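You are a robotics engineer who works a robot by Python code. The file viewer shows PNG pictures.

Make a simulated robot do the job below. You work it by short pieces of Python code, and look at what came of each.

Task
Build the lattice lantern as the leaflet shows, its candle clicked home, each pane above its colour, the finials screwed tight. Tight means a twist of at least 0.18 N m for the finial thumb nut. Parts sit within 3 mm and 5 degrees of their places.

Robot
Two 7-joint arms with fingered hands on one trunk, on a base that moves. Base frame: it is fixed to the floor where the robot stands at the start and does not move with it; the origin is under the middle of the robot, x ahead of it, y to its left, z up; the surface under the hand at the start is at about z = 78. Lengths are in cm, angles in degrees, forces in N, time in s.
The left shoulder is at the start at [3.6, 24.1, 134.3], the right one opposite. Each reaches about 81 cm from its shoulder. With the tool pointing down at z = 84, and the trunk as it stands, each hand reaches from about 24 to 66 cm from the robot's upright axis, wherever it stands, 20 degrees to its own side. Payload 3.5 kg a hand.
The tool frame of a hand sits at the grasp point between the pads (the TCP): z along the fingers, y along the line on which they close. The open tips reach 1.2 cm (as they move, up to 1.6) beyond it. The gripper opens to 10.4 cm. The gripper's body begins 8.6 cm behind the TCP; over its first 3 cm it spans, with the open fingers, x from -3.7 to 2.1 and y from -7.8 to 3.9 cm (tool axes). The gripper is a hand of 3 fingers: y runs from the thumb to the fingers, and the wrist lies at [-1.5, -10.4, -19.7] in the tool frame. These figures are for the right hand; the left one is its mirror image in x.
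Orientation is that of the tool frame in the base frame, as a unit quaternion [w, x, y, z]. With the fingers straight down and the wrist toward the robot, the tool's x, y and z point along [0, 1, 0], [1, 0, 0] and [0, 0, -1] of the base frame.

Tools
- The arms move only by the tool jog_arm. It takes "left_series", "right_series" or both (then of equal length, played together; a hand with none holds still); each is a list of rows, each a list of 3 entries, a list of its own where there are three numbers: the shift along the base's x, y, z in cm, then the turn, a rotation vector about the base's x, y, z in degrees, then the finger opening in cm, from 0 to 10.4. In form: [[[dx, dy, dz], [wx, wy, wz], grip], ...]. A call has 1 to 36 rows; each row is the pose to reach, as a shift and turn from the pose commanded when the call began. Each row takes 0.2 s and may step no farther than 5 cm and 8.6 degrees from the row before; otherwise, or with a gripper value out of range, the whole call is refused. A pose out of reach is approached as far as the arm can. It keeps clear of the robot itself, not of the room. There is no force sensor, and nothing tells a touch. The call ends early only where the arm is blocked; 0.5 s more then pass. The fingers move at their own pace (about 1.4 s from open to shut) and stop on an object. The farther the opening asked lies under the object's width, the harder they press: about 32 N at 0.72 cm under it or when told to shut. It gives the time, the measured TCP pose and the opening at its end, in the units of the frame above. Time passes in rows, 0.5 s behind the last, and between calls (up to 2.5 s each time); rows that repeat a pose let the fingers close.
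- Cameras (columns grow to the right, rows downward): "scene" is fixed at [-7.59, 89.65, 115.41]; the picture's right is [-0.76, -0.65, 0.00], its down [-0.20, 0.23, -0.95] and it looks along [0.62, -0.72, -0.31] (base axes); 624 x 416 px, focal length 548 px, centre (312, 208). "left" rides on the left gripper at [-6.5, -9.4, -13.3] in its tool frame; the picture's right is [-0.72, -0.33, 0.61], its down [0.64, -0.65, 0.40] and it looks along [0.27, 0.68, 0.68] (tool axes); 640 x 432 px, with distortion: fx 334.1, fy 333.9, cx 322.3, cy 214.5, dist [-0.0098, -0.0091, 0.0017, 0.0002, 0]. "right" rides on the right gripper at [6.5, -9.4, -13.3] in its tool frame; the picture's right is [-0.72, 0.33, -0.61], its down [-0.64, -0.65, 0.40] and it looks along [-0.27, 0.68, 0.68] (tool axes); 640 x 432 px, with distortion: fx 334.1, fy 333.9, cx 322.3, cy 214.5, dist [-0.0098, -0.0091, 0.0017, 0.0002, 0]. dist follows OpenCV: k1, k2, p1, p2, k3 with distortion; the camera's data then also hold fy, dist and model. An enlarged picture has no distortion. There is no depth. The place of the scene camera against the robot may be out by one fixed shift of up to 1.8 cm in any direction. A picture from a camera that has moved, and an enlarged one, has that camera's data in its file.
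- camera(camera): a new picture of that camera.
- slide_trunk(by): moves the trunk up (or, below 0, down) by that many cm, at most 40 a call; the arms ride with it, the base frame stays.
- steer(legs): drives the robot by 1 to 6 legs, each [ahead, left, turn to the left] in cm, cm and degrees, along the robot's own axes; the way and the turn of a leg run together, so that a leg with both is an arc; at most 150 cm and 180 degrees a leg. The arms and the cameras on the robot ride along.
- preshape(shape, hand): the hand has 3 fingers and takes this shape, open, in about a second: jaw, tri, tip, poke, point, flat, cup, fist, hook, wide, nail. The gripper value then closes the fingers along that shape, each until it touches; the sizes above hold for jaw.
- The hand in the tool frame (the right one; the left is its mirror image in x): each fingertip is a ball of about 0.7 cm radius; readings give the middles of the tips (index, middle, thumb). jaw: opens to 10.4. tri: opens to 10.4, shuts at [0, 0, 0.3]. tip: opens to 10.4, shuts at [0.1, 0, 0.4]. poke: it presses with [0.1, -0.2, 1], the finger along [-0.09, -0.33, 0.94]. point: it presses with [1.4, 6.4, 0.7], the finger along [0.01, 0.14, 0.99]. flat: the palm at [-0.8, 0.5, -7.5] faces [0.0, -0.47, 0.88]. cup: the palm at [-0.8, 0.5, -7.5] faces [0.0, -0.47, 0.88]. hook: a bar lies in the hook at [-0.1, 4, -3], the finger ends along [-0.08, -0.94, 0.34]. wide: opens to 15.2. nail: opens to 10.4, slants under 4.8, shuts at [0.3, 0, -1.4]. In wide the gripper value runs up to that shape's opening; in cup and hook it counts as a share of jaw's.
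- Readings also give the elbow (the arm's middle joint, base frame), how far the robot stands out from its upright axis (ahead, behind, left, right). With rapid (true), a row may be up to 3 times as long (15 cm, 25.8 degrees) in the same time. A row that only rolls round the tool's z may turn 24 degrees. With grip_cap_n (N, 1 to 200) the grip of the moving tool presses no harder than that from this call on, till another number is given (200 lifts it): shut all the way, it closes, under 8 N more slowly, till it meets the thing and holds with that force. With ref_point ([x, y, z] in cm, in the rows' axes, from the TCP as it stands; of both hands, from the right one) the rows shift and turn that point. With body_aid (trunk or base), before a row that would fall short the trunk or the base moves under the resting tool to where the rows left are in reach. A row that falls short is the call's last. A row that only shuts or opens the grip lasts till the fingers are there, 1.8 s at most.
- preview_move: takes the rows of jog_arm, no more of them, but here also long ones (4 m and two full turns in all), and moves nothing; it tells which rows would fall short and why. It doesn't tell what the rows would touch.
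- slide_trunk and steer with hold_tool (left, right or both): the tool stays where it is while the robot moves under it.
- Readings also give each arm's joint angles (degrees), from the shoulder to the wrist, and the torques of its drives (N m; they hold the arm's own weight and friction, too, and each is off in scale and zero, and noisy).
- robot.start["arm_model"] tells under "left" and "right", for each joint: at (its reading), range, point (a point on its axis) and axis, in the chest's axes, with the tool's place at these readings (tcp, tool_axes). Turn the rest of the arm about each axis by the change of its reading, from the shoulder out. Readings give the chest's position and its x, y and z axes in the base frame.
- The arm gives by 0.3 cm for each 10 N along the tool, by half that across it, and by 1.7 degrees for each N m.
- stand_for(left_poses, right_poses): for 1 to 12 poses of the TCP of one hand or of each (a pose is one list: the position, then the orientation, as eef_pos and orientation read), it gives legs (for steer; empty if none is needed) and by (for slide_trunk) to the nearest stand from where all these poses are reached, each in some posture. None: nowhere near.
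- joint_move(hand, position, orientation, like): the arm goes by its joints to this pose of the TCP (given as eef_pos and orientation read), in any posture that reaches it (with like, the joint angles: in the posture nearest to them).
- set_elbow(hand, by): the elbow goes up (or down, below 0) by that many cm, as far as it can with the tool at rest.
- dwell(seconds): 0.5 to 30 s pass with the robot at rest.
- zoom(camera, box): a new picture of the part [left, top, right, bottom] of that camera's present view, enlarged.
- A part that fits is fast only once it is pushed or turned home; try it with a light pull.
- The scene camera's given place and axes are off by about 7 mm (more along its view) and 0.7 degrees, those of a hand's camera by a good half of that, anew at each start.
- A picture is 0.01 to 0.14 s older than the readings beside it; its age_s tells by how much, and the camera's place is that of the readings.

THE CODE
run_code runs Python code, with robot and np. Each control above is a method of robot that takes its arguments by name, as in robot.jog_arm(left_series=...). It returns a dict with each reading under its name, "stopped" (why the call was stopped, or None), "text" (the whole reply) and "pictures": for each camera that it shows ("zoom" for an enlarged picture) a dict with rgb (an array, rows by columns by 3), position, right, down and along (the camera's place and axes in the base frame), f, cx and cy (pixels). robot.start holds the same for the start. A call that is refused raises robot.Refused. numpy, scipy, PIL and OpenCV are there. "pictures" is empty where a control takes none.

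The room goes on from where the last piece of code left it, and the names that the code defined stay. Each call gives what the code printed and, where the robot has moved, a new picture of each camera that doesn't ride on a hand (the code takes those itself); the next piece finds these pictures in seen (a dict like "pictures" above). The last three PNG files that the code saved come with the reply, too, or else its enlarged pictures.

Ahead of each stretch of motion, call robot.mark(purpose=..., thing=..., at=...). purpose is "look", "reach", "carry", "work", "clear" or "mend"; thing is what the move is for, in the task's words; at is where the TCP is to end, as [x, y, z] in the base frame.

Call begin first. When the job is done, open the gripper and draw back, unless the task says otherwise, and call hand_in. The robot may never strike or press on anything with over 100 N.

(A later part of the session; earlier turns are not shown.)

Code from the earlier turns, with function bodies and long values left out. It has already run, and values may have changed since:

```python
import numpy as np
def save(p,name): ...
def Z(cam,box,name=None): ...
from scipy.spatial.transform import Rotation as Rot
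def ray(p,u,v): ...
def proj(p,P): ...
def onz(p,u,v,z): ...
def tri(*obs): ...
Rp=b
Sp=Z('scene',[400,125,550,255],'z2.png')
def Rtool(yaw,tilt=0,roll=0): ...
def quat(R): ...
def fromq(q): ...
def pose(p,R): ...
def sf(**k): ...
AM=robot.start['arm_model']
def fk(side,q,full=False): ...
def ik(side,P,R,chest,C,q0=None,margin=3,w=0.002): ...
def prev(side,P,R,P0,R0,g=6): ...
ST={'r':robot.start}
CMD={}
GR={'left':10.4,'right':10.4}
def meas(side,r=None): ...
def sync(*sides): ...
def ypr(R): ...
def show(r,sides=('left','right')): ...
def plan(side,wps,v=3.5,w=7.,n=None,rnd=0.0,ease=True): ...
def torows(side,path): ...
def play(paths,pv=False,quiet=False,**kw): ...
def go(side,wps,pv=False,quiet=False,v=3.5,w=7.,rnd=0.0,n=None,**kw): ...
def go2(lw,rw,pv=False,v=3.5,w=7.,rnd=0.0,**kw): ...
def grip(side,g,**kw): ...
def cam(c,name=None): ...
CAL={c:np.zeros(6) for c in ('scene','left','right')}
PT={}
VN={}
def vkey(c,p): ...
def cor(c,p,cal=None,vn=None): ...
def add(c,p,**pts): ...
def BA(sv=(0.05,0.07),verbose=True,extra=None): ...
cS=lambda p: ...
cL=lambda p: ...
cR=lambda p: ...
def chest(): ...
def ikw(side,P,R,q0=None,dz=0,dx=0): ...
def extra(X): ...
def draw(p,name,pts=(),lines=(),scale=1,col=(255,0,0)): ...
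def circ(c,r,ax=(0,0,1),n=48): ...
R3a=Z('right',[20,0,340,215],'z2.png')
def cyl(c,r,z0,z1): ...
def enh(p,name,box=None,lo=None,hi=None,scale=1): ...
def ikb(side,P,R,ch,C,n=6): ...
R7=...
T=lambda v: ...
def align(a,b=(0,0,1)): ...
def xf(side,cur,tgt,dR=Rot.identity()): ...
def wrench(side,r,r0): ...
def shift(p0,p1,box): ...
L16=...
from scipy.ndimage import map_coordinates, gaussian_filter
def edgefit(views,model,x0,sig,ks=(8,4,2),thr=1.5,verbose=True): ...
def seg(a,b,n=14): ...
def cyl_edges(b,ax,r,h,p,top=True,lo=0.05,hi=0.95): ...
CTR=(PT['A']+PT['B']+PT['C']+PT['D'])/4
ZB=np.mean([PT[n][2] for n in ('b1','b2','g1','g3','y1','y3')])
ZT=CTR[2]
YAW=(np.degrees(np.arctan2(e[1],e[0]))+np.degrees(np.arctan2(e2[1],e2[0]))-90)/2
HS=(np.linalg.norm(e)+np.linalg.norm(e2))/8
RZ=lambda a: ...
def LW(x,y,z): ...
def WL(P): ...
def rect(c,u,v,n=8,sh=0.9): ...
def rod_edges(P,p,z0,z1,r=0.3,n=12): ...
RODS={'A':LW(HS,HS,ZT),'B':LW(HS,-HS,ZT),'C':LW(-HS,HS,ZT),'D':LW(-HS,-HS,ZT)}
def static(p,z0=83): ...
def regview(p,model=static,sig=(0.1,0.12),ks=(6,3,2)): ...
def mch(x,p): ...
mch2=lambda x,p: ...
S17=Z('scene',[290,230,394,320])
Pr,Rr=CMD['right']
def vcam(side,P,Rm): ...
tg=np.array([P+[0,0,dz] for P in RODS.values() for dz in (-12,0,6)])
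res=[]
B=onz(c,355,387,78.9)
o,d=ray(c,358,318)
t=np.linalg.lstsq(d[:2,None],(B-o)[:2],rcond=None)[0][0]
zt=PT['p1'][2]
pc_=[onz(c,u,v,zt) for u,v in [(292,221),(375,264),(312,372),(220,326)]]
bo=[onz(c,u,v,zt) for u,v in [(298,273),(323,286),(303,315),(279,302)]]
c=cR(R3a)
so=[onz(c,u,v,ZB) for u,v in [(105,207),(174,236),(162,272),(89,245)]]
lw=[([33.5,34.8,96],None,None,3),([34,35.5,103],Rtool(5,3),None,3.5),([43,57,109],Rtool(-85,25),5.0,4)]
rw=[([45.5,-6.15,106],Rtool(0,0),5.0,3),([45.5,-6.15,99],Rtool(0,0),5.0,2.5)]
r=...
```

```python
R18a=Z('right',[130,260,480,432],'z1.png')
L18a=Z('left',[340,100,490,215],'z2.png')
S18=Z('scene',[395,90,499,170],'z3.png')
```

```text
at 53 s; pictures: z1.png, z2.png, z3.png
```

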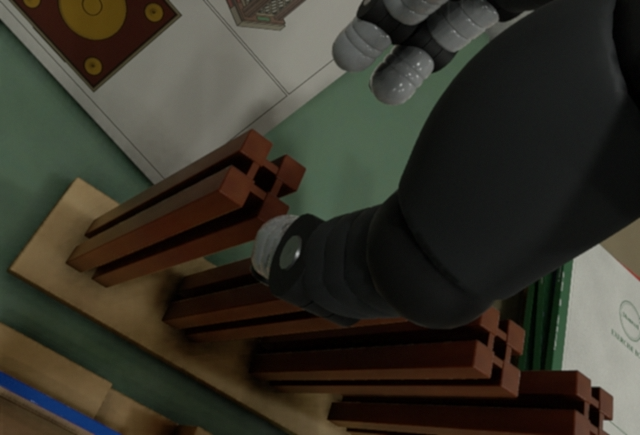

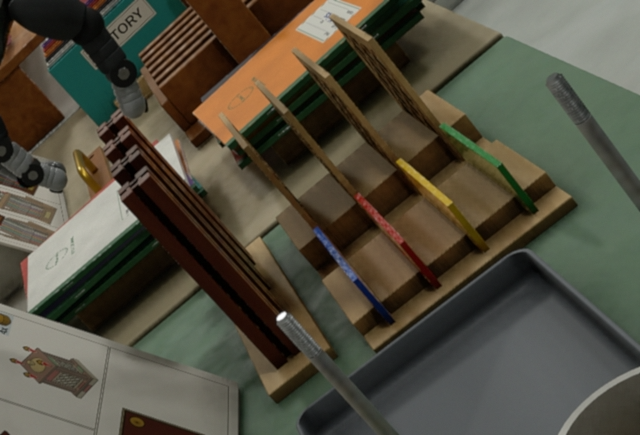

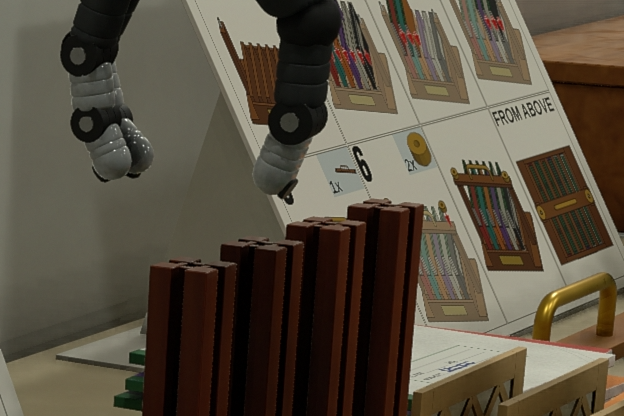

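```python
add('scene',S18,p1=(193,264),p2=(262,242),p3=(326,222),p4=(385,203))
add('right',R18a,p1=(266,178),p3=(502,346),p4=(596,410),bc=(8,269))
add('left',L18a,p1=(134,183),B=(283,317),D=(556,79))
L18b=Z('left',[400,110,640,380])
CAL0={k:v.copy() for k,v in CAL.items()}; PT0={k:v.copy() for k,v in PT.items()}; VN0={k:v.copy() for k,v in VN.items()}
BA(extra=extra)
P,R=meas('right'); tips=[P+R.apply(t) for t in ST['r']['right_fingertips']]
draw(cS(S18),'z1.png',lines=[circ(t,0.7,t-S18['position']) for t in tips])
R18b=Z('right',[250,170,420,380]); draw(cR(R18b),'z2.png',lines=[circ(t,0.7,t-R18b['position']) for t in tips])
save(L18b,'z3.png')
```

```text
scene [ 0.72 -0.37  1.47  0.16 -0.4   0.19] sd [0.14 0.21 0.15 0.07 0.08 0.06]
left [-0.17  0.22 -0.35  0.28  0.02 -0.22] sd [0.15 0.11 0.13 0.07 0.06 0.08]
right [ 0.15  0.08  0.75 -0.02 -0.12  0.03] sd [0.16 0.11 0.13 0.09 0.09 0.09]
rms 0.87 outliers [('scene', 'g1', array([-2.4, -1.2])), ('scene', 'y1', array([-2.9, -0.3])), ('scene', 'p1', array([ 2.5, -0.6])), ('right', 'TR', array([ 2.3, -4.4])), ('right', 'TR', array([-5.1,  2.1])), ('right', 'y2', array([-0.5,  3. ])), ('left', 'f4', array([ 2.6, -2.2])), ('right', 'b1', array([1.1, 2.8])), ('right', 'b3', array([-0. ,  2.9])), ('left', 'B', array([-3.2,  0. ]))]
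{'A': [38.35, 41.57, 98.29], 'B': [40.0, 30.12, 98.3], 'C': [26.91, 39.93, 98.3], 'D': [28.55, 28.49, 98.3], 'TL': [72.67, 29.48, 104.62], 'TR': [63.47, -10.72, 104.52], 'b1': [41.22, 33.63, 81.3], 'b2': [40.36, 33.48, 81.3], 'b3': [40.52, 38.59, 81.31], 'b4': [39.61, 38.43, 81.3], 'bc': [42.75, -3.47, 79.08], 'c1': [71.93, 34.93, 78.86], 'c2': [71.68, 50.46, 78.86], 'c3': [56.19, 50.1, 78.86], 'c4': [56.43, 34.75, 78.86], 'disc': [33.43, 35.03, 81.53], 'f1': [47.26, 37.01, 81.2], 'f2': [35.96, 47.85, 81.2], 'f4': [74.54, 46.94, 81.21], 'fl2': [33.2, 35.35, 94.92], 'flame': [75.93, 41.58, 83.87], 'g1': [36.97, 27.93, 81.3], 'g2': [36.84, 28.88, 81.3], 'g3': [32.03, 27.22, 81.3], 'g4': [31.91, 28.16, 81.31], 'h1': [69.94, 36.86, 78.88], 'h2': [69.78, 48.46, 78.88], 'h3': [58.24, 48.27, 78.86], 'h4': [58.38, 36.7, 78.87], 'knob': [63.96, 42.56, 83.25], 'p1': [45.41, -6.5, 94.99], 'p2': [45.54, -12.11, 95.01], 'p3': [45.8, -17.99, 94.96], 'p4': [46.04, -23.64, 94.96], 'y1': [34.99, 41.9, 81.3], 'y2': [34.87, 42.91, 81.31], 'y3': [30.03, 41.2, 81.29], 'y4': [29.9, 42.11, 81.3]}
at 53 s; pictures: z1.png, z2.png, z3.png
```

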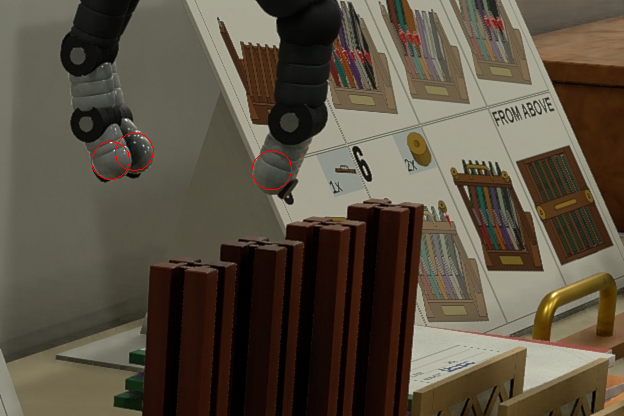

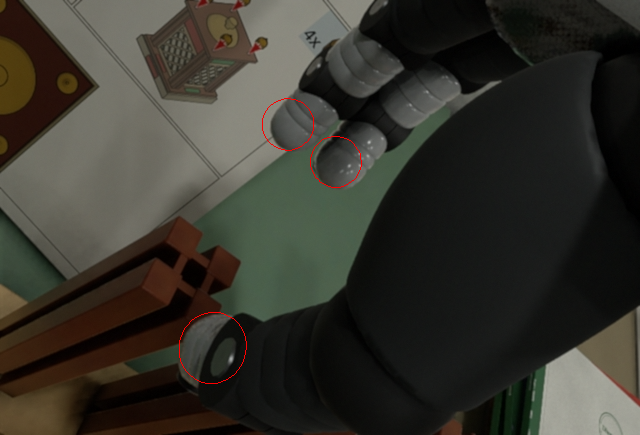

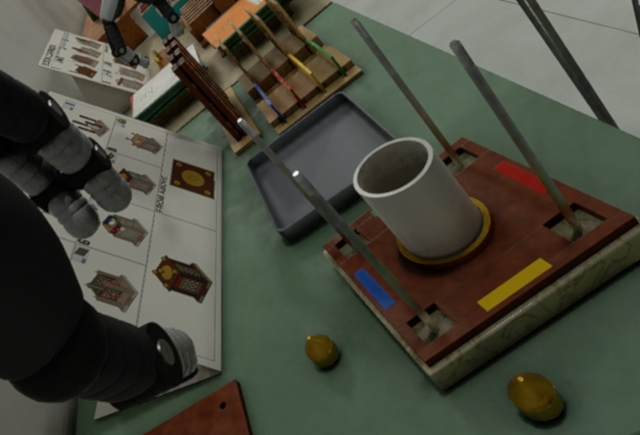

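```python
def setworld():
    global CTR,ZB,ZT,YAW,HS,RODS
    CTR=(PT['A']+PT['B']+PT['C']+PT['D'])/4; ZB=np.mean([PT[n][2] for n in ('b1','b2','g1','g3','y1','y3')]); ZT=CTR[2]
    e=(PT['B']-PT['D'])+(PT['A']-PT['C']); e2=(PT['A']-PT['B'])+(PT['C']-PT['D'])
    YAW=(np.degrees(np.arctan2(e[1],e[0]))+np.degrees(np.arctan2(e2[1],e2[0]))-90)/2; HS=(np.linalg.norm(e)+np.linalg.norm(e2))/8
    RODS={'A':LW(HS,HS,ZT),'B':LW(HS,-HS,ZT),'C':LW(-HS,HS,ZT),'D':LW(-HS,-HS,ZT)}
    print(CTR,ZB,YAW,HS)
setworld()
r=go('right',[([45.47,-6.15,93.6],Rtool(1.7),3.8,1.8)],quiet=True); print(r['right_eef_pos'],r['right_width'])
r=grip('right',1.4,grip_cap_n=14)
R19=Z('right',[200,170,420,380],'z1.png'); S19=Z('scene',[390,110,494,235],'z2.png')
```

```text
[33.45 35.03 98.3 ] 81.2966408388928 8.15729328101608 5.782744470306499
[45.58, -6.28, 93.62] 3.66
t 55.7 stopped: None
right P [45.57 -6.28 93.63] ypr [1.62 0.24 0.08] w 2.19 | cmd [45.47 -6.15 93.6 ] [ 1.7 -0.   0. ] 
   q [21.7, 49.1, -46.7, 99.5, 21.8, -51.4, 47.1] elbow [12.18, -22.5, 120.12] 
   tq [11.36, 4.53, 4.78, 2.52, -0.2, 0.6, 0.14] tips [[0.53, 1.5, 0.34], [-1.06, 1.68, 0.25], [0.01, -1.77, 0.16]]
chest [0.94, 22.88, 139.33] pitch 1.5 base [-0.08, 23.02, 0.0]
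at 56 s; pictures: scene, z1.png, z2.png
```

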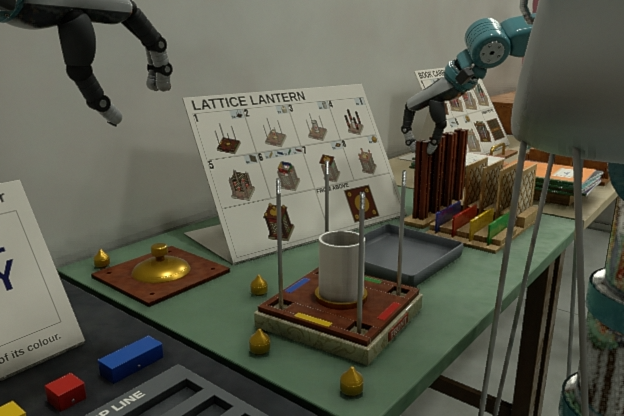

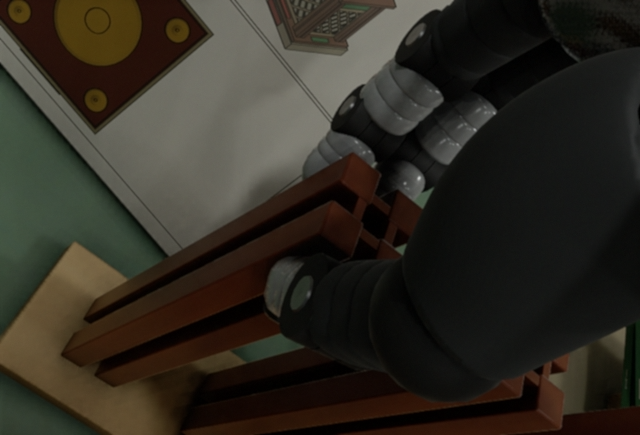

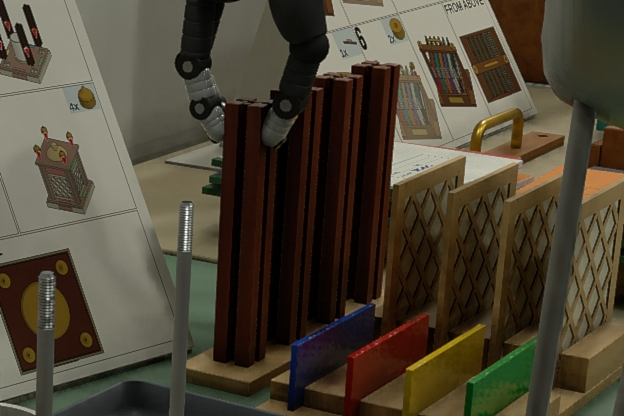

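```python
def carry_post(rod,yaw=98,zb=100.0,via=None):
    P,R=CMD['right']; Rp_=Rtool(YAW+yaw-8.0-0.3); T_=RODS[rod]+Rp_.apply([0.25,0,0]); T_[2]=zb+14.6
    robot.mark(purpose='carry',thing='post',at=[T_[0],T_[1],94.9])
    wps=[(P+[0,0,3],R,None,1.5),(P+[0,0,10],R,None,3.2)]+(via or [])+[([T_[0]+1,T_[1]-12,T_[2]+1.0],Rtool(0.8*yaw),None,4.2),(T_+[0,0,0.3],Rp_,None,3.2),(T_,Rp_,None,1)]
    r=go('right',wps,pv=True,rnd=0.8,w=8)
    if 'every row' in r['text']: return go('right',wps,rnd=0.8,w=8)
r=carry_post('B')
R20=cam('right','r.png'); L20=cam('left','l.png')
```

```text
19 rows; every row is in reach
right fingertips at the last pose, as now bent (base frame): [[39.1, 31.4, 114.3], [40.7, 31.8, 114.3], [40.0, 28.3, 114.4]]
t 60.0 stopped: None
right P [ 39.89  29.96 114.54] ypr [97.91  0.01  0.11] w 2.07 | cmd [ 39.75  30.09 114.6 ] [97.86 -0.    0.  ] 
   q [63.2, 9.4, -61.9, 88.8, 78.3, -77.6, -29.7] elbow [30.17, -3.81, 126.28] 
   tq [18.0, -2.31, 4.88, 1.97, 0.25, 0.79, 0.04] tips [[0.6, 1.49, 0.42], [-1.06, 1.68, 0.25], [0.01, -1.77, 0.16]]
chest [0.95, 22.87, 139.25] pitch 1.5 base [-0.08, 23.02, 0.0]
at 60 s; pictures: scene, r.png, l.png
```

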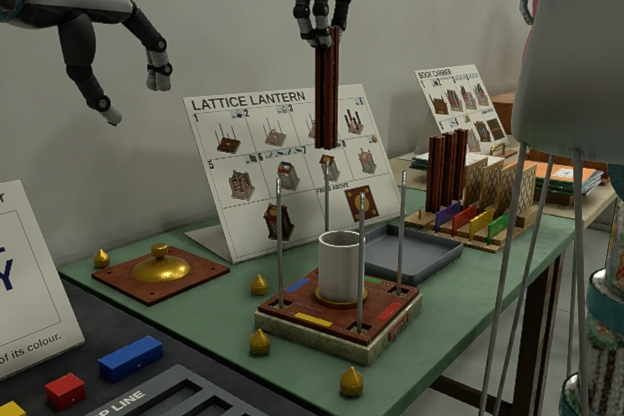

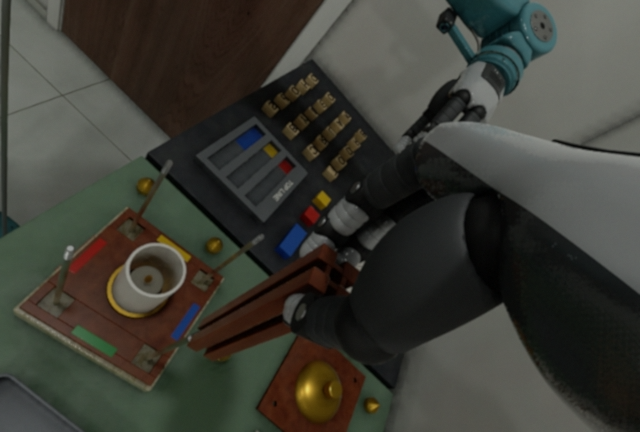

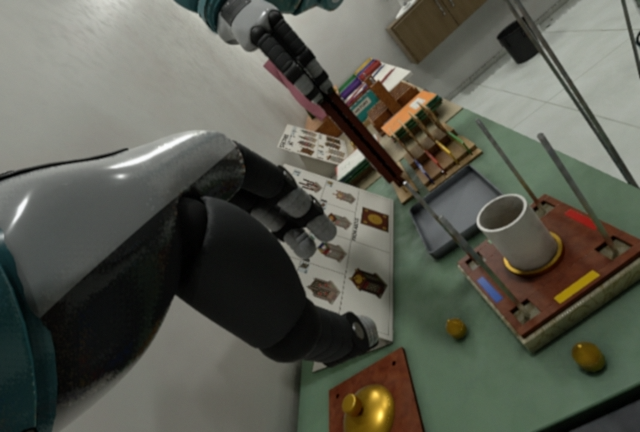

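```python
def withpose(p,q):
    o=dict(p); o.update({k:q[k] for k in ('position','right','down','along')}); return o
FULL={'scene':(624,416),'left':(640,432),'right':(640,432)}
def zoomat(c,pts,pad=8,minw=104,base=None):
    base=base or cam(c); uv=proj(cor(c,base),pts); Wd,H=FULL[c]
    lo=uv.min(0)-pad; hi=uv.max(0)+pad; m=(lo+hi)/2; w=max(hi[0]-lo[0],(hi[1]-lo[1])*Wd/H,minw); h=w*H/Wd
    w=min(w,Wd); h=min(h,H)
    x0=np.clip(m[0]-w/2,0,Wd-w); y0=np.clip(m[1]-h/2,0,H-h)
    return cor(c,Z(c,[x0,y0,x0+w,y0+h]))
def Rxyz(x): return Rot.from_rotvec(np.radians([x[3],x[4],0]))*RZ(x[5])
def post_edges(x,p,z0=0.3,z1=12.5,bottom=True,hw=1.2,n=12,groove=True):
    b=np.asarray(x[:3]); R=Rxyz(x); c=R.inv().apply(np.asarray(p['position'])-b); Ls=[]; done=set()
    for k in range(4):
        q=RZ(90*k); cc=q.inv().apply(c)
        if cc[0]>hw+0.12*np.hypot(cc[0],cc[1]):
            T_=lambda v:b+R.apply(q.apply(v))
            for s in (1,-1):
                key=tuple(np.round(q.apply([hw,s*hw,0]),1)+0.0)
                if key not in done: done.add(key); Ls.append(seg(T_([hw,s*hw,z0]),T_([hw,s*hw,z1]),n))
                if groove: Ls.append(seg(T_([hw,s*0.3,z0]),T_([hw,s*0.3,z1]),n//2))
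                if bottom: Ls.append(seg(T_([hw,s*0.42,0]),T_([hw,s*(hw-0.12),0]),4))
    return Ls
def frozen(model,x0):
    # keep the choice of visible edges fixed during a fit
    return model
PLACED=set()
def static2(p):
    Ls=[]
    for k in range(4):
        Rk_=RZ(YAW+90*k); Ls+=rect(LW(0,0,ZB)+Rk_.apply([7.08,0,0]),Rk_.apply([0.475,0,0]),Rk_.apply([0,2.5,0]),6,0.8)
    for n_,P in RODS.items():
        Ls+=rod_edges(P,p,83,96.4) if n_ not in PLACED else rod_edges(P,p,96.6,98.0,n=5)
    return Ls
def basepts(): return [LW(a*8,b*8,ZB) for a in (1,-1) for b in (1,-1)]+list(RODS.values())
def regcam(c):
    base=cam(c); w=zoomat(c,basepts(),base=base); return base,regview(w,static2)
LREG={}
def measure_post(rod,x0,save_=True):
    T_=RODS[rod]; b=np.array(x0[:3])
    bR,wR=regcam('right'); bL,wL=regcam('left')
    near=[T_+[0,0,-1.5],b+[0,0,4],b+[1.5,1.5,0],b+[-1.5,-1.5,0]]
    allp=[T_+[0,0,-1.5],b+[0,0,13],b+[1.5,1.5,0],b+[-1.5,-1.5,0]]
    V=[zoomat('scene',near),withpose(zoomat('right',near,base=bR),wR),withpose(zoomat('left',near,base=bL),wL),zoomat('scene',allp),withpose(zoomat('left',allp,base=bL),wL),withpose(zoomat('right',allp,base=bR),wR)]
    x=np.array(x0,float)
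    x=edgefit(V[3:],lambda x,p:post_edges(x,p,groove=False),x,[.5,.5,.5,3,3,3],ks=(8,5),thr=1.0)
    x=edgefit(V,post_edges,x,[.5,.5,.5,3,3,3],ks=(5,3,2),thr=1.0)
    if save_:
        ims=[]
        for i,p in enumerate(V[:3]):
            q=dict(p); q['rgb']=np.clip(np.asarray(p['rgb']).astype(float)*1.8,0,255)
            draw(q,'z%d.png'%(i+1),lines=post_edges(x,p)+[circ(T_,0.22),circ(T_-[0,0,0.12],0.3)],col=(0,255,0))
    return x,V
P,R=meas('right')
x,V=measure_post('B',[*(P+R.apply([-0.25,0,14.55])),0,0,YAW]); print('rod',RODS['B'])
```

```text
fit [-0.01 -0.03  0.14  0.02  0.12  0.01] n [190] med res 0.26 inl 0.96
fit [-0.01  0.02  0.   -0.03 -0.08 -0.07] n [178] med res 0.26 inl 0.94
Traceback (most recent call last):
  File "code57", line 55, in <module>
    x,V=measure_post('B',[*(P+R.apply([-0.25,0,14.55])),0,0,YAW]); print('rod',RODS['B'])
        ~~~~~~~~~~~~^^^^^^^^^^^^^^^^^^^^^^^^^^^^^^^^^^^^^^^^^^^^^
  File "code57", line 46, in measure_post
    x=edgefit(V[3:],lambda x,p:post_edges(x,p,groove=False),x,[.5,.5,.5,3,3,3],ks=(8,5),thr=1.0)
  File "code44", line 25, in edgefit
    s=least_squares(f,x,loss='cauchy',f_scale=1.0,x_scale=sig); x=s.x
  File "code44", line 23, in f
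    uv=np.vstack([proj(p,L) for L in model(x,p)]); res.append((((uv-m)*n).sum(1))[ok])
                                                                 ~~^~
ValueError: operands could not be broadcast together with shapes (52,2) (32,2)
at 60 s; pictures: 229_zoom.png, 230_zoom.png, 231_zoom.png
```

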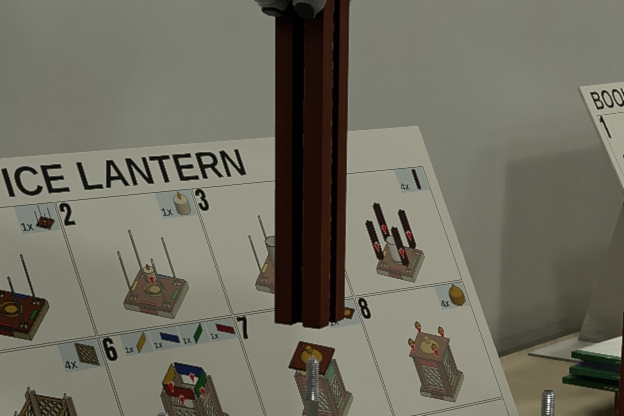

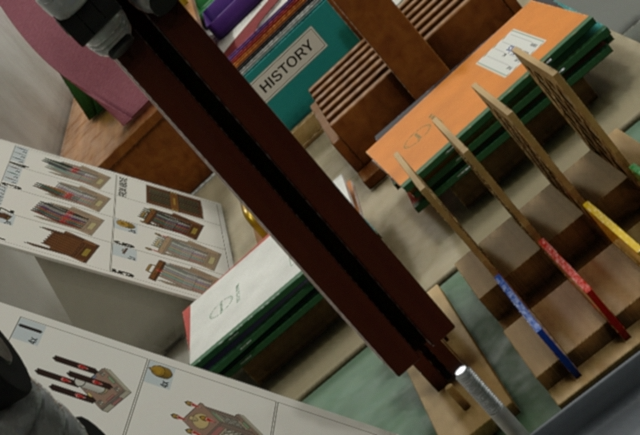

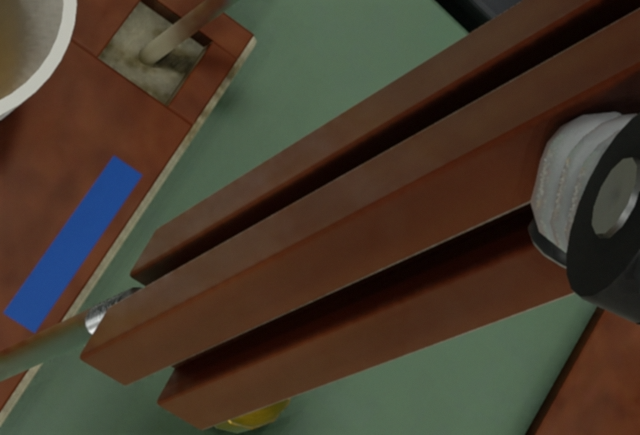

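```python
def post_local(x,p,z0=0.3,z1=12.5,bottom=True,hw=1.19,n=12,groove=True):
    b=np.asarray(x[:3]); R=Rxyz(x); c=R.inv().apply(np.asarray(p['position'])-b); Ls=[]; done=set()
    for k in range(4):
        q=RZ(90*k); cc=q.inv().apply(c)
        if cc[0]>hw+0.03*np.hypot(cc[0],cc[1]):
            good=cc[0]>hw+0.3*np.hypot(cc[0],cc[1])
            for s in (1,-1):
                key=tuple(np.round(q.apply([hw,s*hw,0]),1)+0.0)
                if key not in done: done.add(key); Ls.append(q.apply(seg([hw,s*hw,z0],[hw,s*hw,z1],n)))
                if groove and good: Ls.append(q.apply(seg([hw,s*0.3,z0],[hw,s*0.3,z1],n//2)))
                if bottom and good: Ls.append(q.apply(seg([hw,s*0.42,0],[hw,s*(hw-0.12),0],4)))
    return Ls
def rigid(local,V,x0,**k):
    D={id(p):local(x0,p,**k) for p in V}
    def m(x,p):
        R=Rxyz(x); return [np.asarray(x[:3])+R.apply(L) for L in D[id(p)]]
    return m
def bright(p,g=1.8):
    q=dict(p); q['rgb']=np.clip(np.asarray(p['rgb']).astype(float)*g,0,255); return q
def measure_post(rod,x0,save_=True):
    T_=RODS[rod]; b=np.array(x0[:3])
    bR,wR=regcam('right'); bL,wL=regcam('left')
    near=[b+[0,0,-2.5],b+[0,0,3],b+[1.5,1.5,0],b+[-1.5,-1.5,0]]
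    allp=[b+[0,0,-2],b+[0,0,13],b+[1.5,1.5,0],b+[-1.5,-1.5,0]]
    V=[zoomat('scene',near),withpose(zoomat('right',near,base=bR),wR),withpose(zoomat('left',near,base=bL),wL),zoomat('scene',allp),withpose(zoomat('left',allp,base=bL),wL),withpose(zoomat('right',allp,base=bR),wR)]
    x=np.array(x0,float)
    x=edgefit(V[3:],rigid(post_local,V,x,groove=False),x,[.5,.5,.5,3,3,3],ks=(10,6),thr=1.0)
    m=rigid(post_local,V,x)
    x=edgefit(V,m,x,[.5,.5,.5,3,3,3],ks=(5,3,2),thr=1.0)
    if save_:
        for i,p in enumerate(V[:3]):
            draw(bright(p),'z%d.png'%(i+1),lines=m(x,p)+[circ(T_,0.22),circ(T_-[0,0,0.12],0.3)],col=(0,255,0))
    return x,V
x,V=measure_post('B',[*(P+R.apply([-0.25,0,14.55])),0,0,YAW]); print('rod',RODS['B'])
```

```text
fit [-0.01 -0.02  0.15  0.02  0.12  0.02] n [190] med res 0.26 inl 0.96
fit [-0.01  0.02  0.01 -0.02 -0.08 -0.06] n [178] med res 0.26 inl 0.96
fit [ 40.08  30.11 100.08   0.82   0.7    8.56] n [52, 25, 31] med res 1.01 inl 0.55
fit [ 40.08  30.12 100.06   0.84   0.68   8.39] n [34, 23, 13, 74, 28, 36] med res 0.62 inl 0.69
rod [40.   30.13 98.3 ]
at 60 s; pictures: z1.png, z2.png, z3.png
```

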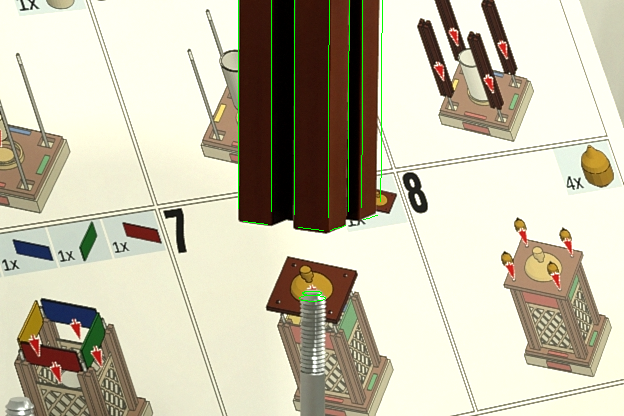

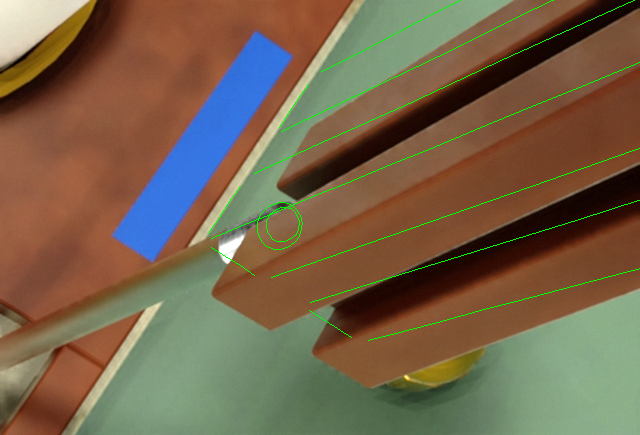

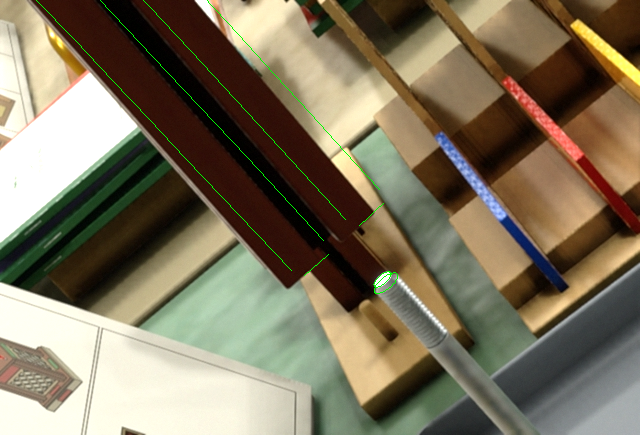

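```python
from scipy.optimize import differential_evolution
def coarse(V,local,x0,rng,blur=2.5,cap=3.0,seed=0,it=60,pivot=None,**k):
    G=[]
    for p in V:
        im=np.sqrt(np.asarray(p['rgb']).astype(float)+4)*16
        gx=gaussian_filter(im,(blur,blur,0),order=(0,1,0)); gy=gaussian_filter(im,(blur,blur,0),order=(1,0,0))
        Jm=np.stack([(gx*gx).sum(-1),(gx*gy).sum(-1),(gy*gy).sum(-1)],-1)
        Ls=local(x0,p,**k); R=Rxyz(x0); Wl=[np.asarray(x0[:3])+R.apply(L) for L in Ls]
        tg=np.vstack([np.gradient(proj(p,L),axis=0) for L in Wl]); n=np.c_[-tg[:,1],tg[:,0]]; n/=np.linalg.norm(n,axis=1)[:,None]
        pts=np.vstack(Ls); uv=proj(p,np.vstack(Wl)); H,Wd=im.shape[:2]; ok=(uv[:,0]>10)&(uv[:,0]<Wd-10)&(uv[:,1]>10)&(uv[:,1]<H-10)
        G.append((p,Jm,pts[ok],n[ok]))
    def score(X):
        X=X.T; Rm=(Rot.from_rotvec(np.radians(np.c_[X[:,3:5],np.zeros(len(X))]))*Rot.from_euler('z',X[:,5:6],degrees=True)).as_matrix(); tot=np.zeros(len(X))
        for p,Jm,pts,n in G:
            if len(pts)==0: continue
            Wp=np.einsum('kij,nj->kni',Rm,pts)+X[:,None,:3]; uv=proj(p,Wp.reshape(-1,3)).reshape(len(X),-1,2)
            u=np.clip(np.round(uv[...,0]).astype(int),0,Jm.shape[1]-1); v=np.clip(np.round(uv[...,1]).astype(int),0,Jm.shape[0]-1); j=Jm[v,u]
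            gn=j[...,0]*n[:,0]**2+2*j[...,1]*n[:,0]*n[:,1]+j[...,2]*n[:,1]**2; gt=j[...,0]+j[...,2]-gn
            s=np.sqrt(np.maximum(gn,0))-np.sqrt(np.maximum(gt,0)); tot+=np.tanh(np.maximum(s,0)/cap).sum(1)
        return -tot/sum(len(g[2]) for g in G)
    x0=np.array(x0,float); rng=np.array(rng,float)
    s=differential_evolution(score,list(zip(x0-rng,x0+rng)),vectorized=True,updating='deferred',popsize=40,maxiter=it*2,seed=seed,polish=False,tol=1e-3,init='sobol',strategy='rand1bin',recombination=0.9,mutation=(0.4,0.8))
    print('coarse',s.x,round(-s.fun,2)); return s.x
def measure_post(rod,x0,rng=(1,1,.6,4,4,8),save_=True,z0=0.3,z1=12.5):
    T_=RODS[rod]; b=np.array(x0[:3])
    bR,wR=regcam('right'); bL,wL=regcam('left')
    near=[b+[0,0,-2.5],b+[0,0,3],b+[1.5,1.5,0],b+[-1.5,-1.5,0]]
    allp=[b+[0,0,-2],b+[0,0,13],b+[1.5,1.5,0],b+[-1.5,-1.5,0]]
    V=[zoomat('scene',near),withpose(zoomat('right',near,base=bR),wR),withpose(zoomat('left',near,base=bL),wL),zoomat('scene',allp),withpose(zoomat('left',allp,base=bL),wL),withpose(zoomat('right',allp,base=bR,minw=200),wR)]
    x=coarse(V,post_local,x0,rng,z0=z0,z1=z1)
    m=rigid(post_local,V,x,z0=z0,z1=z1)
    x=edgefit(V,m,x,[.5,.5,.5,3,3,3],ks=(4,3,2),thr=1.0)
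    if save_:
        for i,p in enumerate(V[:3]):
            draw(bright(p),'z%d.png'%(i+1),lines=m(x,p)+[circ(T_,0.22),circ(T_-[0,0,0.12],0.3)],col=(0,255,0))
    return x,V
import time; t0=time.time()
x,V=measure_post('B',[*(P+R.apply([-0.25,0,14.55])),0,0,YAW]); print('rod',RODS['B'],time.time()-t0)
```

```text
fit [-0.   -0.02  0.15  0.02  0.13  0.02] n [190] med res 0.26 inl 0.97
fit [-0.01  0.02  0.01 -0.03 -0.08 -0.06] n [177] med res 0.25 inl 0.95
coarse [ 40.52  29.74 100.01  -1.36  -1.51   9.94] 0.91
fit [40.52 29.76 99.97 -0.97 -1.55  9.7 ] n [30, 50, 27, 76, 42, 76] med res 0.52 inl 0.79
rod [40.   30.13 98.3 ] 21.38602590560913
at 60 s; pictures: z1.png, z2.png, z3.png
```

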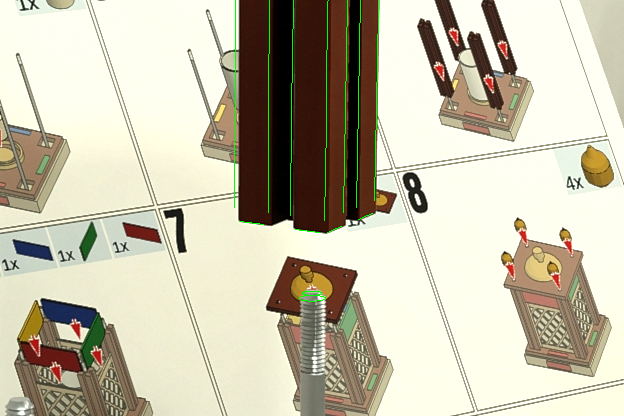

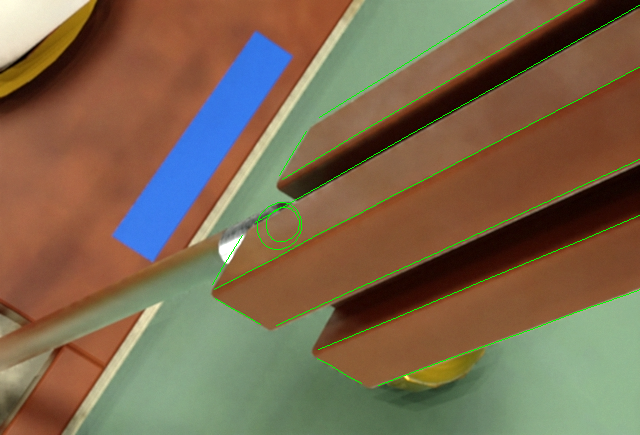

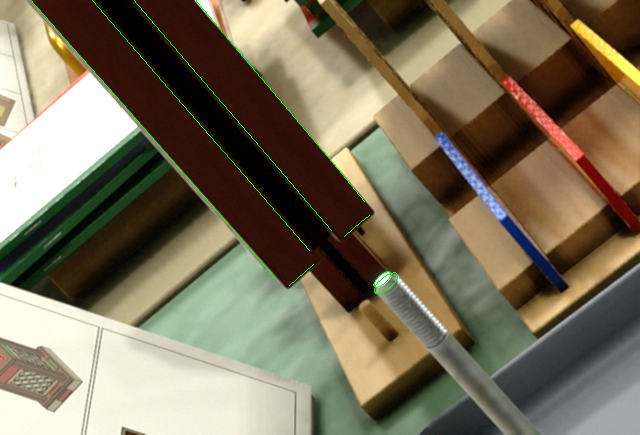

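```python
def post_to(x,rod,zb,rot=True):
    dR=RZ(YAW)*Rxyz(x).inv() if rot else Rot.identity()
    return xf('right',x[:3],[RODS[rod][0],RODS[rod][1],zb],dR)
Pn,Rn=post_to(x,'B',98.65)
r=go('right',[(Pn,Rn,None,0.7)])
x,V=measure_post('B',[*RODS['B'][:2],98.65,0,0,YAW],rng=(.5,.5,.4,1.5,1.5,3)); print('off',x[:3]-RODS['B'])
```

```text
t 60.9 stopped: None
right P [ 39.78  30.21 113.04] ypr [96.18  1.12  1.55] w 1.97 | cmd [ 39.63  30.21 113.29] [96.3   1.17  1.4 ] 
   q [61.3, 9.5, -61.9, 88.3, 77.7, -75.9, -29.1] elbow [29.71, -3.89, 125.42] 
   tq [18.02, -2.52, 4.91, 2.32, 0.31, 0.77, 0.16] tips [[0.44, 1.56, 0.37], [-1.06, 1.68, 0.25], [0.01, -1.77, 0.16]]
chest [0.95, 22.89, 139.25] pitch 1.5 base [-0.08, 23.02, 0.0]
fit [-0.03  0.07  0.17  0.07  0.13 -0.21] n [188] med res 0.25 inl 0.96
fit [-0.    0.03  0.   -0.03 -0.07 -0.07] n [175] med res 0.27 inl 0.94
coarse [39.76 30.29 98.73  0.35  0.82  8.15] 0.9
fit [39.76 30.28 98.74  0.25  0.76  8.04] n [29, 47, 16, 76, 34, 75] med res 0.55 inl 0.77
off [-0.24  0.16  0.44]
at 61 s; pictures: scene, z1.png, z2.png, z3.png
```

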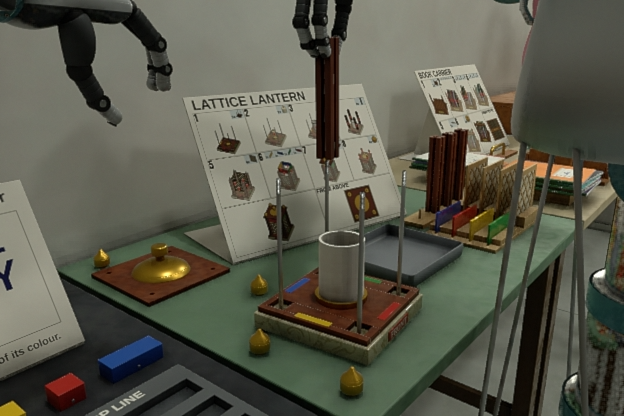

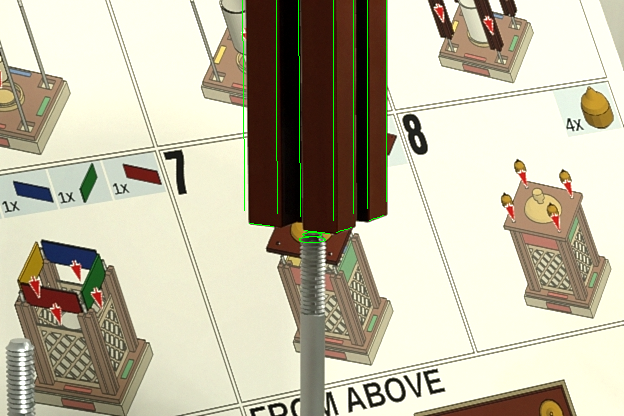

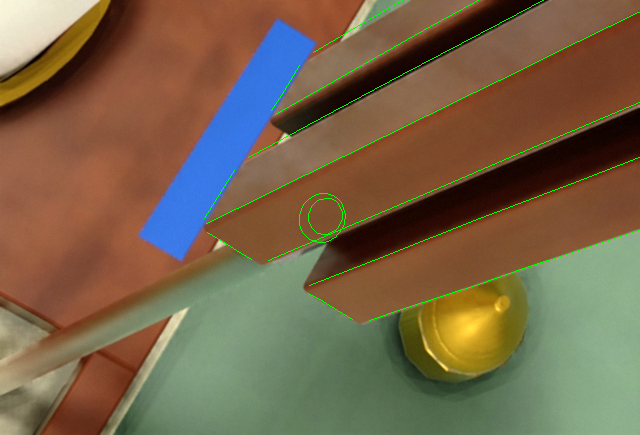

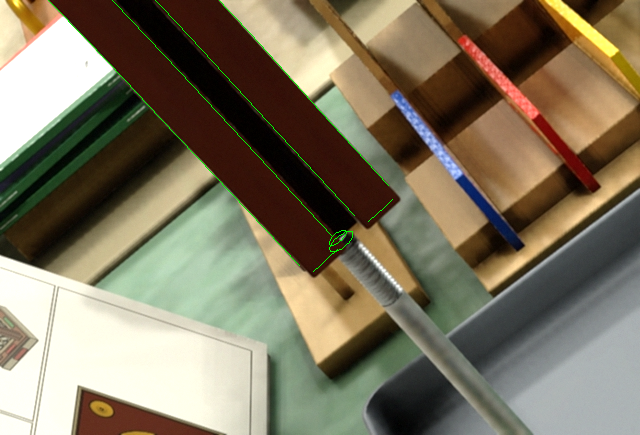

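```python
def post_local(x,p,z0=0.3,z1=12.5,bottom=True,hw=1.2,n=12,groove=True,hc=1.165):
    b=np.asarray(x[:3]); R=Rxyz(x); c=R.inv().apply(np.asarray(p['position'])-b); Ls=[]; done=set()
    for k in range(4):
        q=RZ(90*k); cc=q.inv().apply(c)
        if cc[0]>hw+0.03*np.hypot(cc[0],cc[1]):
            good=cc[0]>hw+0.3*np.hypot(cc[0],cc[1])
            for s in (1,-1):
                key=tuple(np.round(q.apply([hw,s*hw,0]),1)+0.0)
                if key not in done: done.add(key); Ls.append(q.apply(seg([hc,s*hc,z0],[hc,s*hc,z1],n)))
                if groove and good: Ls.append(q.apply(seg([hc,s*0.32,z0],[hc,s*0.32,z1],n//2)))
                if bottom and good: Ls.append(q.apply(seg([hc,s*0.45,0.03],[hc,s*(hw-0.15),0.03],4)))
    return Ls
for hc in (1.2,1.18,1.165,1.15,1.13):
    m=rigid(post_local,V,x,hc=hc); xx=edgefit(V,m,x,[.5,.5,.5,3,3,3],ks=(5,4,2),thr=1.0)
for i in (0,2):
    q=regview(V[i],lambda p:rod_edges(RODS['B'],p,94.5,96.4,n=20),sig=(0.05,0.001),ks=(4,3,2))
print(hc)
```

```text
fit [39.77 30.29 98.71  0.21  0.7   8.33] n [27, 48, 16, 76, 35, 64] med res 0.63 inl 0.74
fit [39.76 30.27 98.7   0.24  0.78  7.76] n [32, 47, 16, 76, 34, 73] med res 0.51 inl 0.81
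fit [39.76 30.26 98.7   0.24  0.79  7.41] n [33, 46, 16, 76, 35, 69] med res 0.45 inl 0.86
fit [39.75 30.25 98.69  0.19  0.79  7.5 ] n [33, 40, 13, 76, 34, 73] med res 0.46 inl 0.76
fit [39.72 30.22 98.69  0.11  0.81  7.92] n [34, 41, 10, 75, 21, 64] med res 0.48 inl 0.78
fit [-0.   -0.01  0.   -0.   -0.   -0.  ] n [37] med res 0.32 inl 0.97
fit [-0.01 -0.   -0.   -0.    0.   -0.  ] n [40] med res 0.01 inl 0.98
1.13
at 61 s; pictures: none, as the robot has not moved
```

```python
def inhand(x,V):
    p=V[1]; M=np.array([p['right'],p['down'],p['along']]).T; Rt=Rot.from_matrix(M@np.linalg.inv(Rot.from_matrix(np.array([[-0.72,0.33,-0.61],[-0.64,-0.65,0.40],[-0.27,0.68,0.68]]).T).as_matrix()))
    return (Rt.inv().apply(x[:3]-p['position'])+[6.5,-9.4,-13.3]).round(2),np.degrees(Rt.inv().apply(Rxyz(x).apply([0,0,-1]))[:2]).round(2)
x=edgefit(V,rigid(post_local,V,x),x,[.5,.5,.5,3,3,3],ks=(5,4,2),thr=1.0); print('in hand',inhand(x,V))
x[5]=YAW+0.5*(x[5]-YAW)
Pn,Rn=post_to(x,'B',98.6)
r=go('right',[(Pn,Rn,None,0.7)])
x,V=measure_post('B',[*RODS['B'][:2],98.6,0,0,YAW],rng=(.4,.4,.3,1.2,1.2,3)); print('off',x[:3]-RODS['B'],'in hand',inhand(x,V))
```

```text
fit [39.76 30.26 98.7   0.24  0.79  7.41] n [33, 46, 16, 76, 35, 69] med res 0.45 inl 0.86
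in hand (array([-0.09, -0.92, 13.9 ]), array([-0.84, -0.85]))
t 61.3 stopped: None
right P [ 39.71  30.09 113.06] ypr [96.76  0.85  0.75] w 1.97 | cmd [ 39.67  30.14 113.19] [96.69  0.85  0.65] 
   q [61.2, 9.9, -62.1, 88.9, 77.4, -75.7, -29.6] elbow [29.71, -3.95, 125.53] 
   tq [17.97, -2.46, 4.89, 2.03, 0.28, 0.74, 0.06] tips [[0.44, 1.56, 0.37], [-1.06, 1.68, 0.25], [0.01, -1.77, 0.16]]
chest [0.95, 22.87, 139.25] pitch 1.5 base [-0.08, 23.02, 0.0]
fit [-0.09 -0.06  0.17 -0.05  0.01  0.03] n [189] med res 0.26 inl 0.95
fit [ 0.    0.03  0.   -0.03 -0.06 -0.07] n [177] med res 0.27 inl 0.95
coarse [39.92 30.15 98.58  0.59  0.08  7.93] 0.88
fit [39.92 30.13 98.58  0.03  0.19  7.86] n [41, 49, 17, 76, 40, 73] med res 0.49 inl 0.83
off [-0.08  0.01  0.28] in hand (array([-0.08, -0.9 , 13.93]), array([-0.62, -1.12]))
at 61 s; pictures: scene, z1.png, z2.png, z3.png
```

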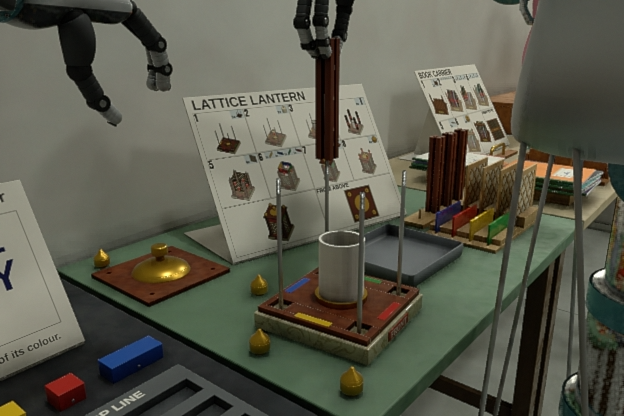

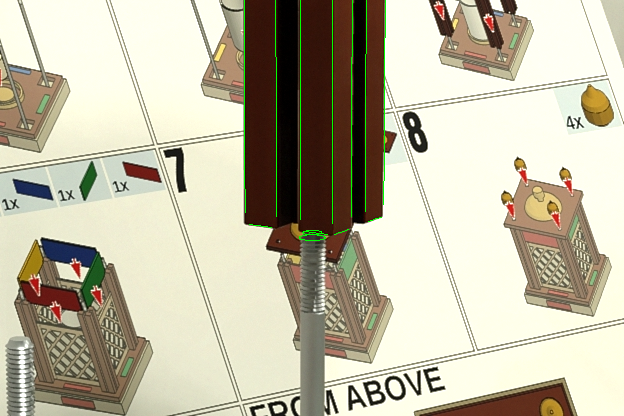

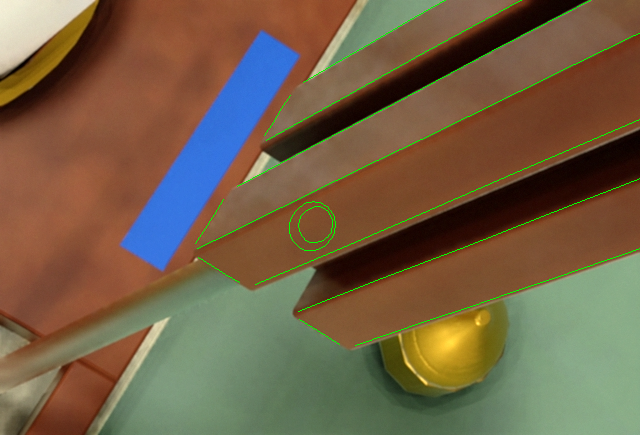

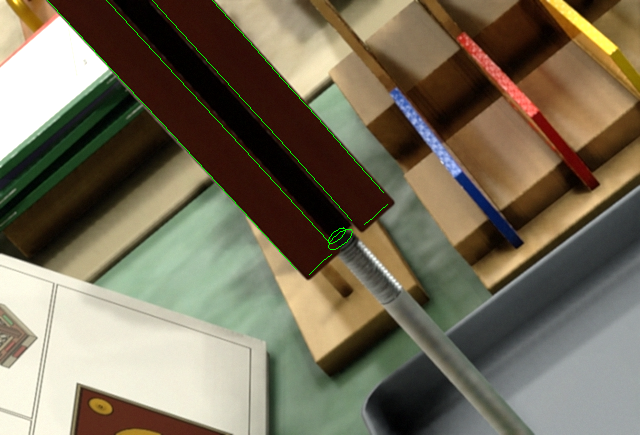

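```python
r0=ST['r']; P,R=CMD['right']; d=np.array([0.07,-0.01,0])
r=play({'right':[(P+d+[0,0,-k],R,GR['right']) for k in (0.05,0.3,0.55,0.85)]})
print(wrench('right',r,r0))
x,V=measure_post('B',[*RODS['B'][:2],97.9,0,0,YAW],rng=(.4,.4,.6,1.5,1.5,3)); print('off',x[:3]-RODS['B'],'in hand',inhand(x,V))
```

```text
t 62.4 stopped: None
right P [ 39.84  30.06 112.41] ypr [96.76  0.85  0.87] w 1.97 | cmd [ 39.74  30.13 112.34] [96.69  0.85  0.65] 
   q [60.5, 10.0, -62.3, 88.4, 77.1, -75.2, -30.4] elbow [29.41, -4.23, 124.83] 
   tq [17.75, -2.47, 4.56, 2.21, 0.24, 0.73, 0.18] tips [[0.44, 1.56, 0.37], [-1.06, 1.68, 0.25], [0.01, -1.77, 0.16]]
chest [0.96, 22.88, 139.25] pitch 1.5 base [-0.08, 23.02, 0.0]
(array([-1.8, -0.2, -0.3]), array([-0.03, -0.33, -0.32]), array([-0.5, -0.1, -0.4]))
fit [-0.06  0.01  0.04  0.01 -0.01  0.  ] n [185] med res 0.26 inl 0.95
fit [-0.01  0.03  0.   -0.03 -0.07 -0.06] n [177] med res 0.28 inl 0.94
coarse [39.98 30.09 97.85  0.31  0.27  7.73] 0.9
fit [39.99 30.09 97.83  0.14  0.2   7.77] n [41, 50, 25, 76, 41, 69] med res 0.5 inl 0.84
off [-0.01 -0.04 -0.47] in hand (array([-0.1 , -0.89, 13.97]), array([-0.73, -0.97]))
at 62 s; pictures: scene, z1.png, z2.png, z3.png
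```

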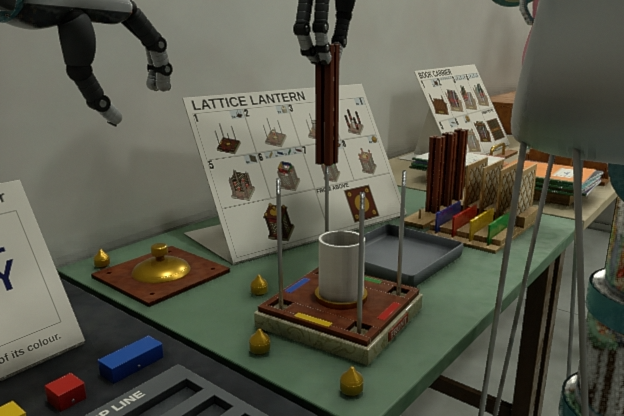

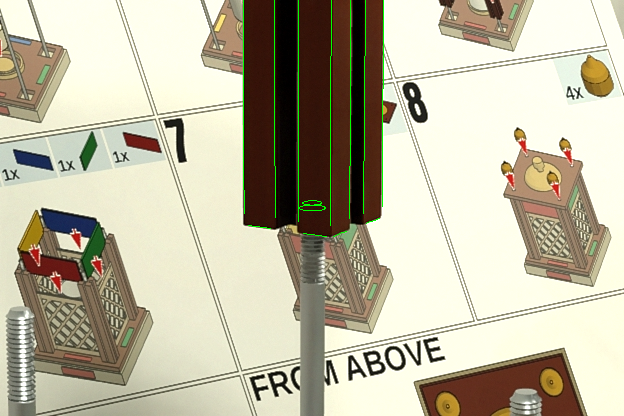

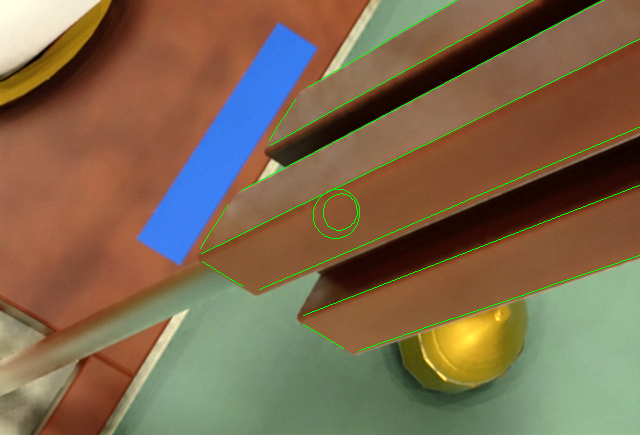

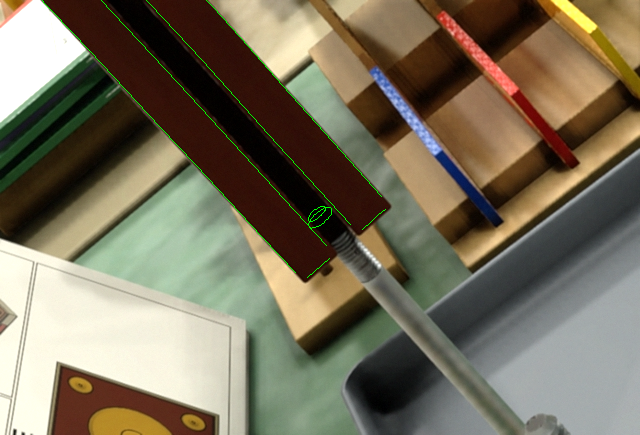

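```python
P,R=CMD['right']
r=go('right',[(P+[-0.02,0.03,-7.5],R,None,1.5)])
dev=np.array(r['right_eef_pos'])-CMD['right'][0]; print('dev',dev)
S21=Z('scene',[290,240,394,309]); print('base shift',shift(S17,Z('scene',[290,230,394,320]),(40,215,170,300)))
if dev[2]<0.3 and np.abs(dev[:2]).max()<0.45:
    r=go('right',[(P+[-0.02,0.03,-16.0],R,None,1.8)]); print('dev',np.array(r['right_eef_pos'])-CMD['right'][0])
R21=cam('right','z2.png'); R21a=zoomat('right',[RODS['B']-[0,0,17]+[a,b,0] for a in (-2,2) for b in (-2,2)]); save(bright(R21a),'z1.png'); S21=Z('scene',[275,150,400,290],'z3.png')
```

```text
t 64.2 stopped: None
right P [ 39.76  30.12 104.75] ypr [96.76  0.84  0.64] w 1.97 | cmd [ 39.72  30.16 104.84] [96.69  0.85  0.65] 
   q [54.7, 9.8, -66.6, 82.5, 74.1, -67.7, -37.3] elbow [27.88, -3.67, 122.06] 
   tq [17.85, -3.23, 4.37, 2.62, 0.28, 0.43, 0.13] tips [[0.44, 1.56, 0.37], [-1.06, 1.68, 0.25], [0.01, -1.77, 0.16]]
chest [0.94, 22.88, 139.33] pitch 1.5 base [-0.08, 23.02, 0.0]
dev [ 0.04 -0.04 -0.09]
base shift (np.float32(166.6), np.float32(-12.5), 0.81)
t 65.7 stopped: None
right P [39.72 30.15 96.33] ypr [96.65  0.84  0.64] w 1.94 | cmd [39.72 30.16 96.34] [96.69  0.85  0.65] 
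   q [48.1, 6.9, -68.6, 70.5, 72.7, -60.1, -48.4] elbow [25.7, -1.86, 119.38] 
   tq [15.98, -2.21, 3.6, 2.3, 0.11, 0.03, 0.15] tips [[0.44, 1.56, 0.37], [-1.06, 1.68, 0.25], [0.03, -1.54, 0.12]]
chest [0.95, 22.91, 139.32] pitch 1.5 base [-0.08, 23.02, 0.0]
dev [-0.   -0.01 -0.01]
at 66 s; pictures: scene, z2.png, z1.png, z3.png
```

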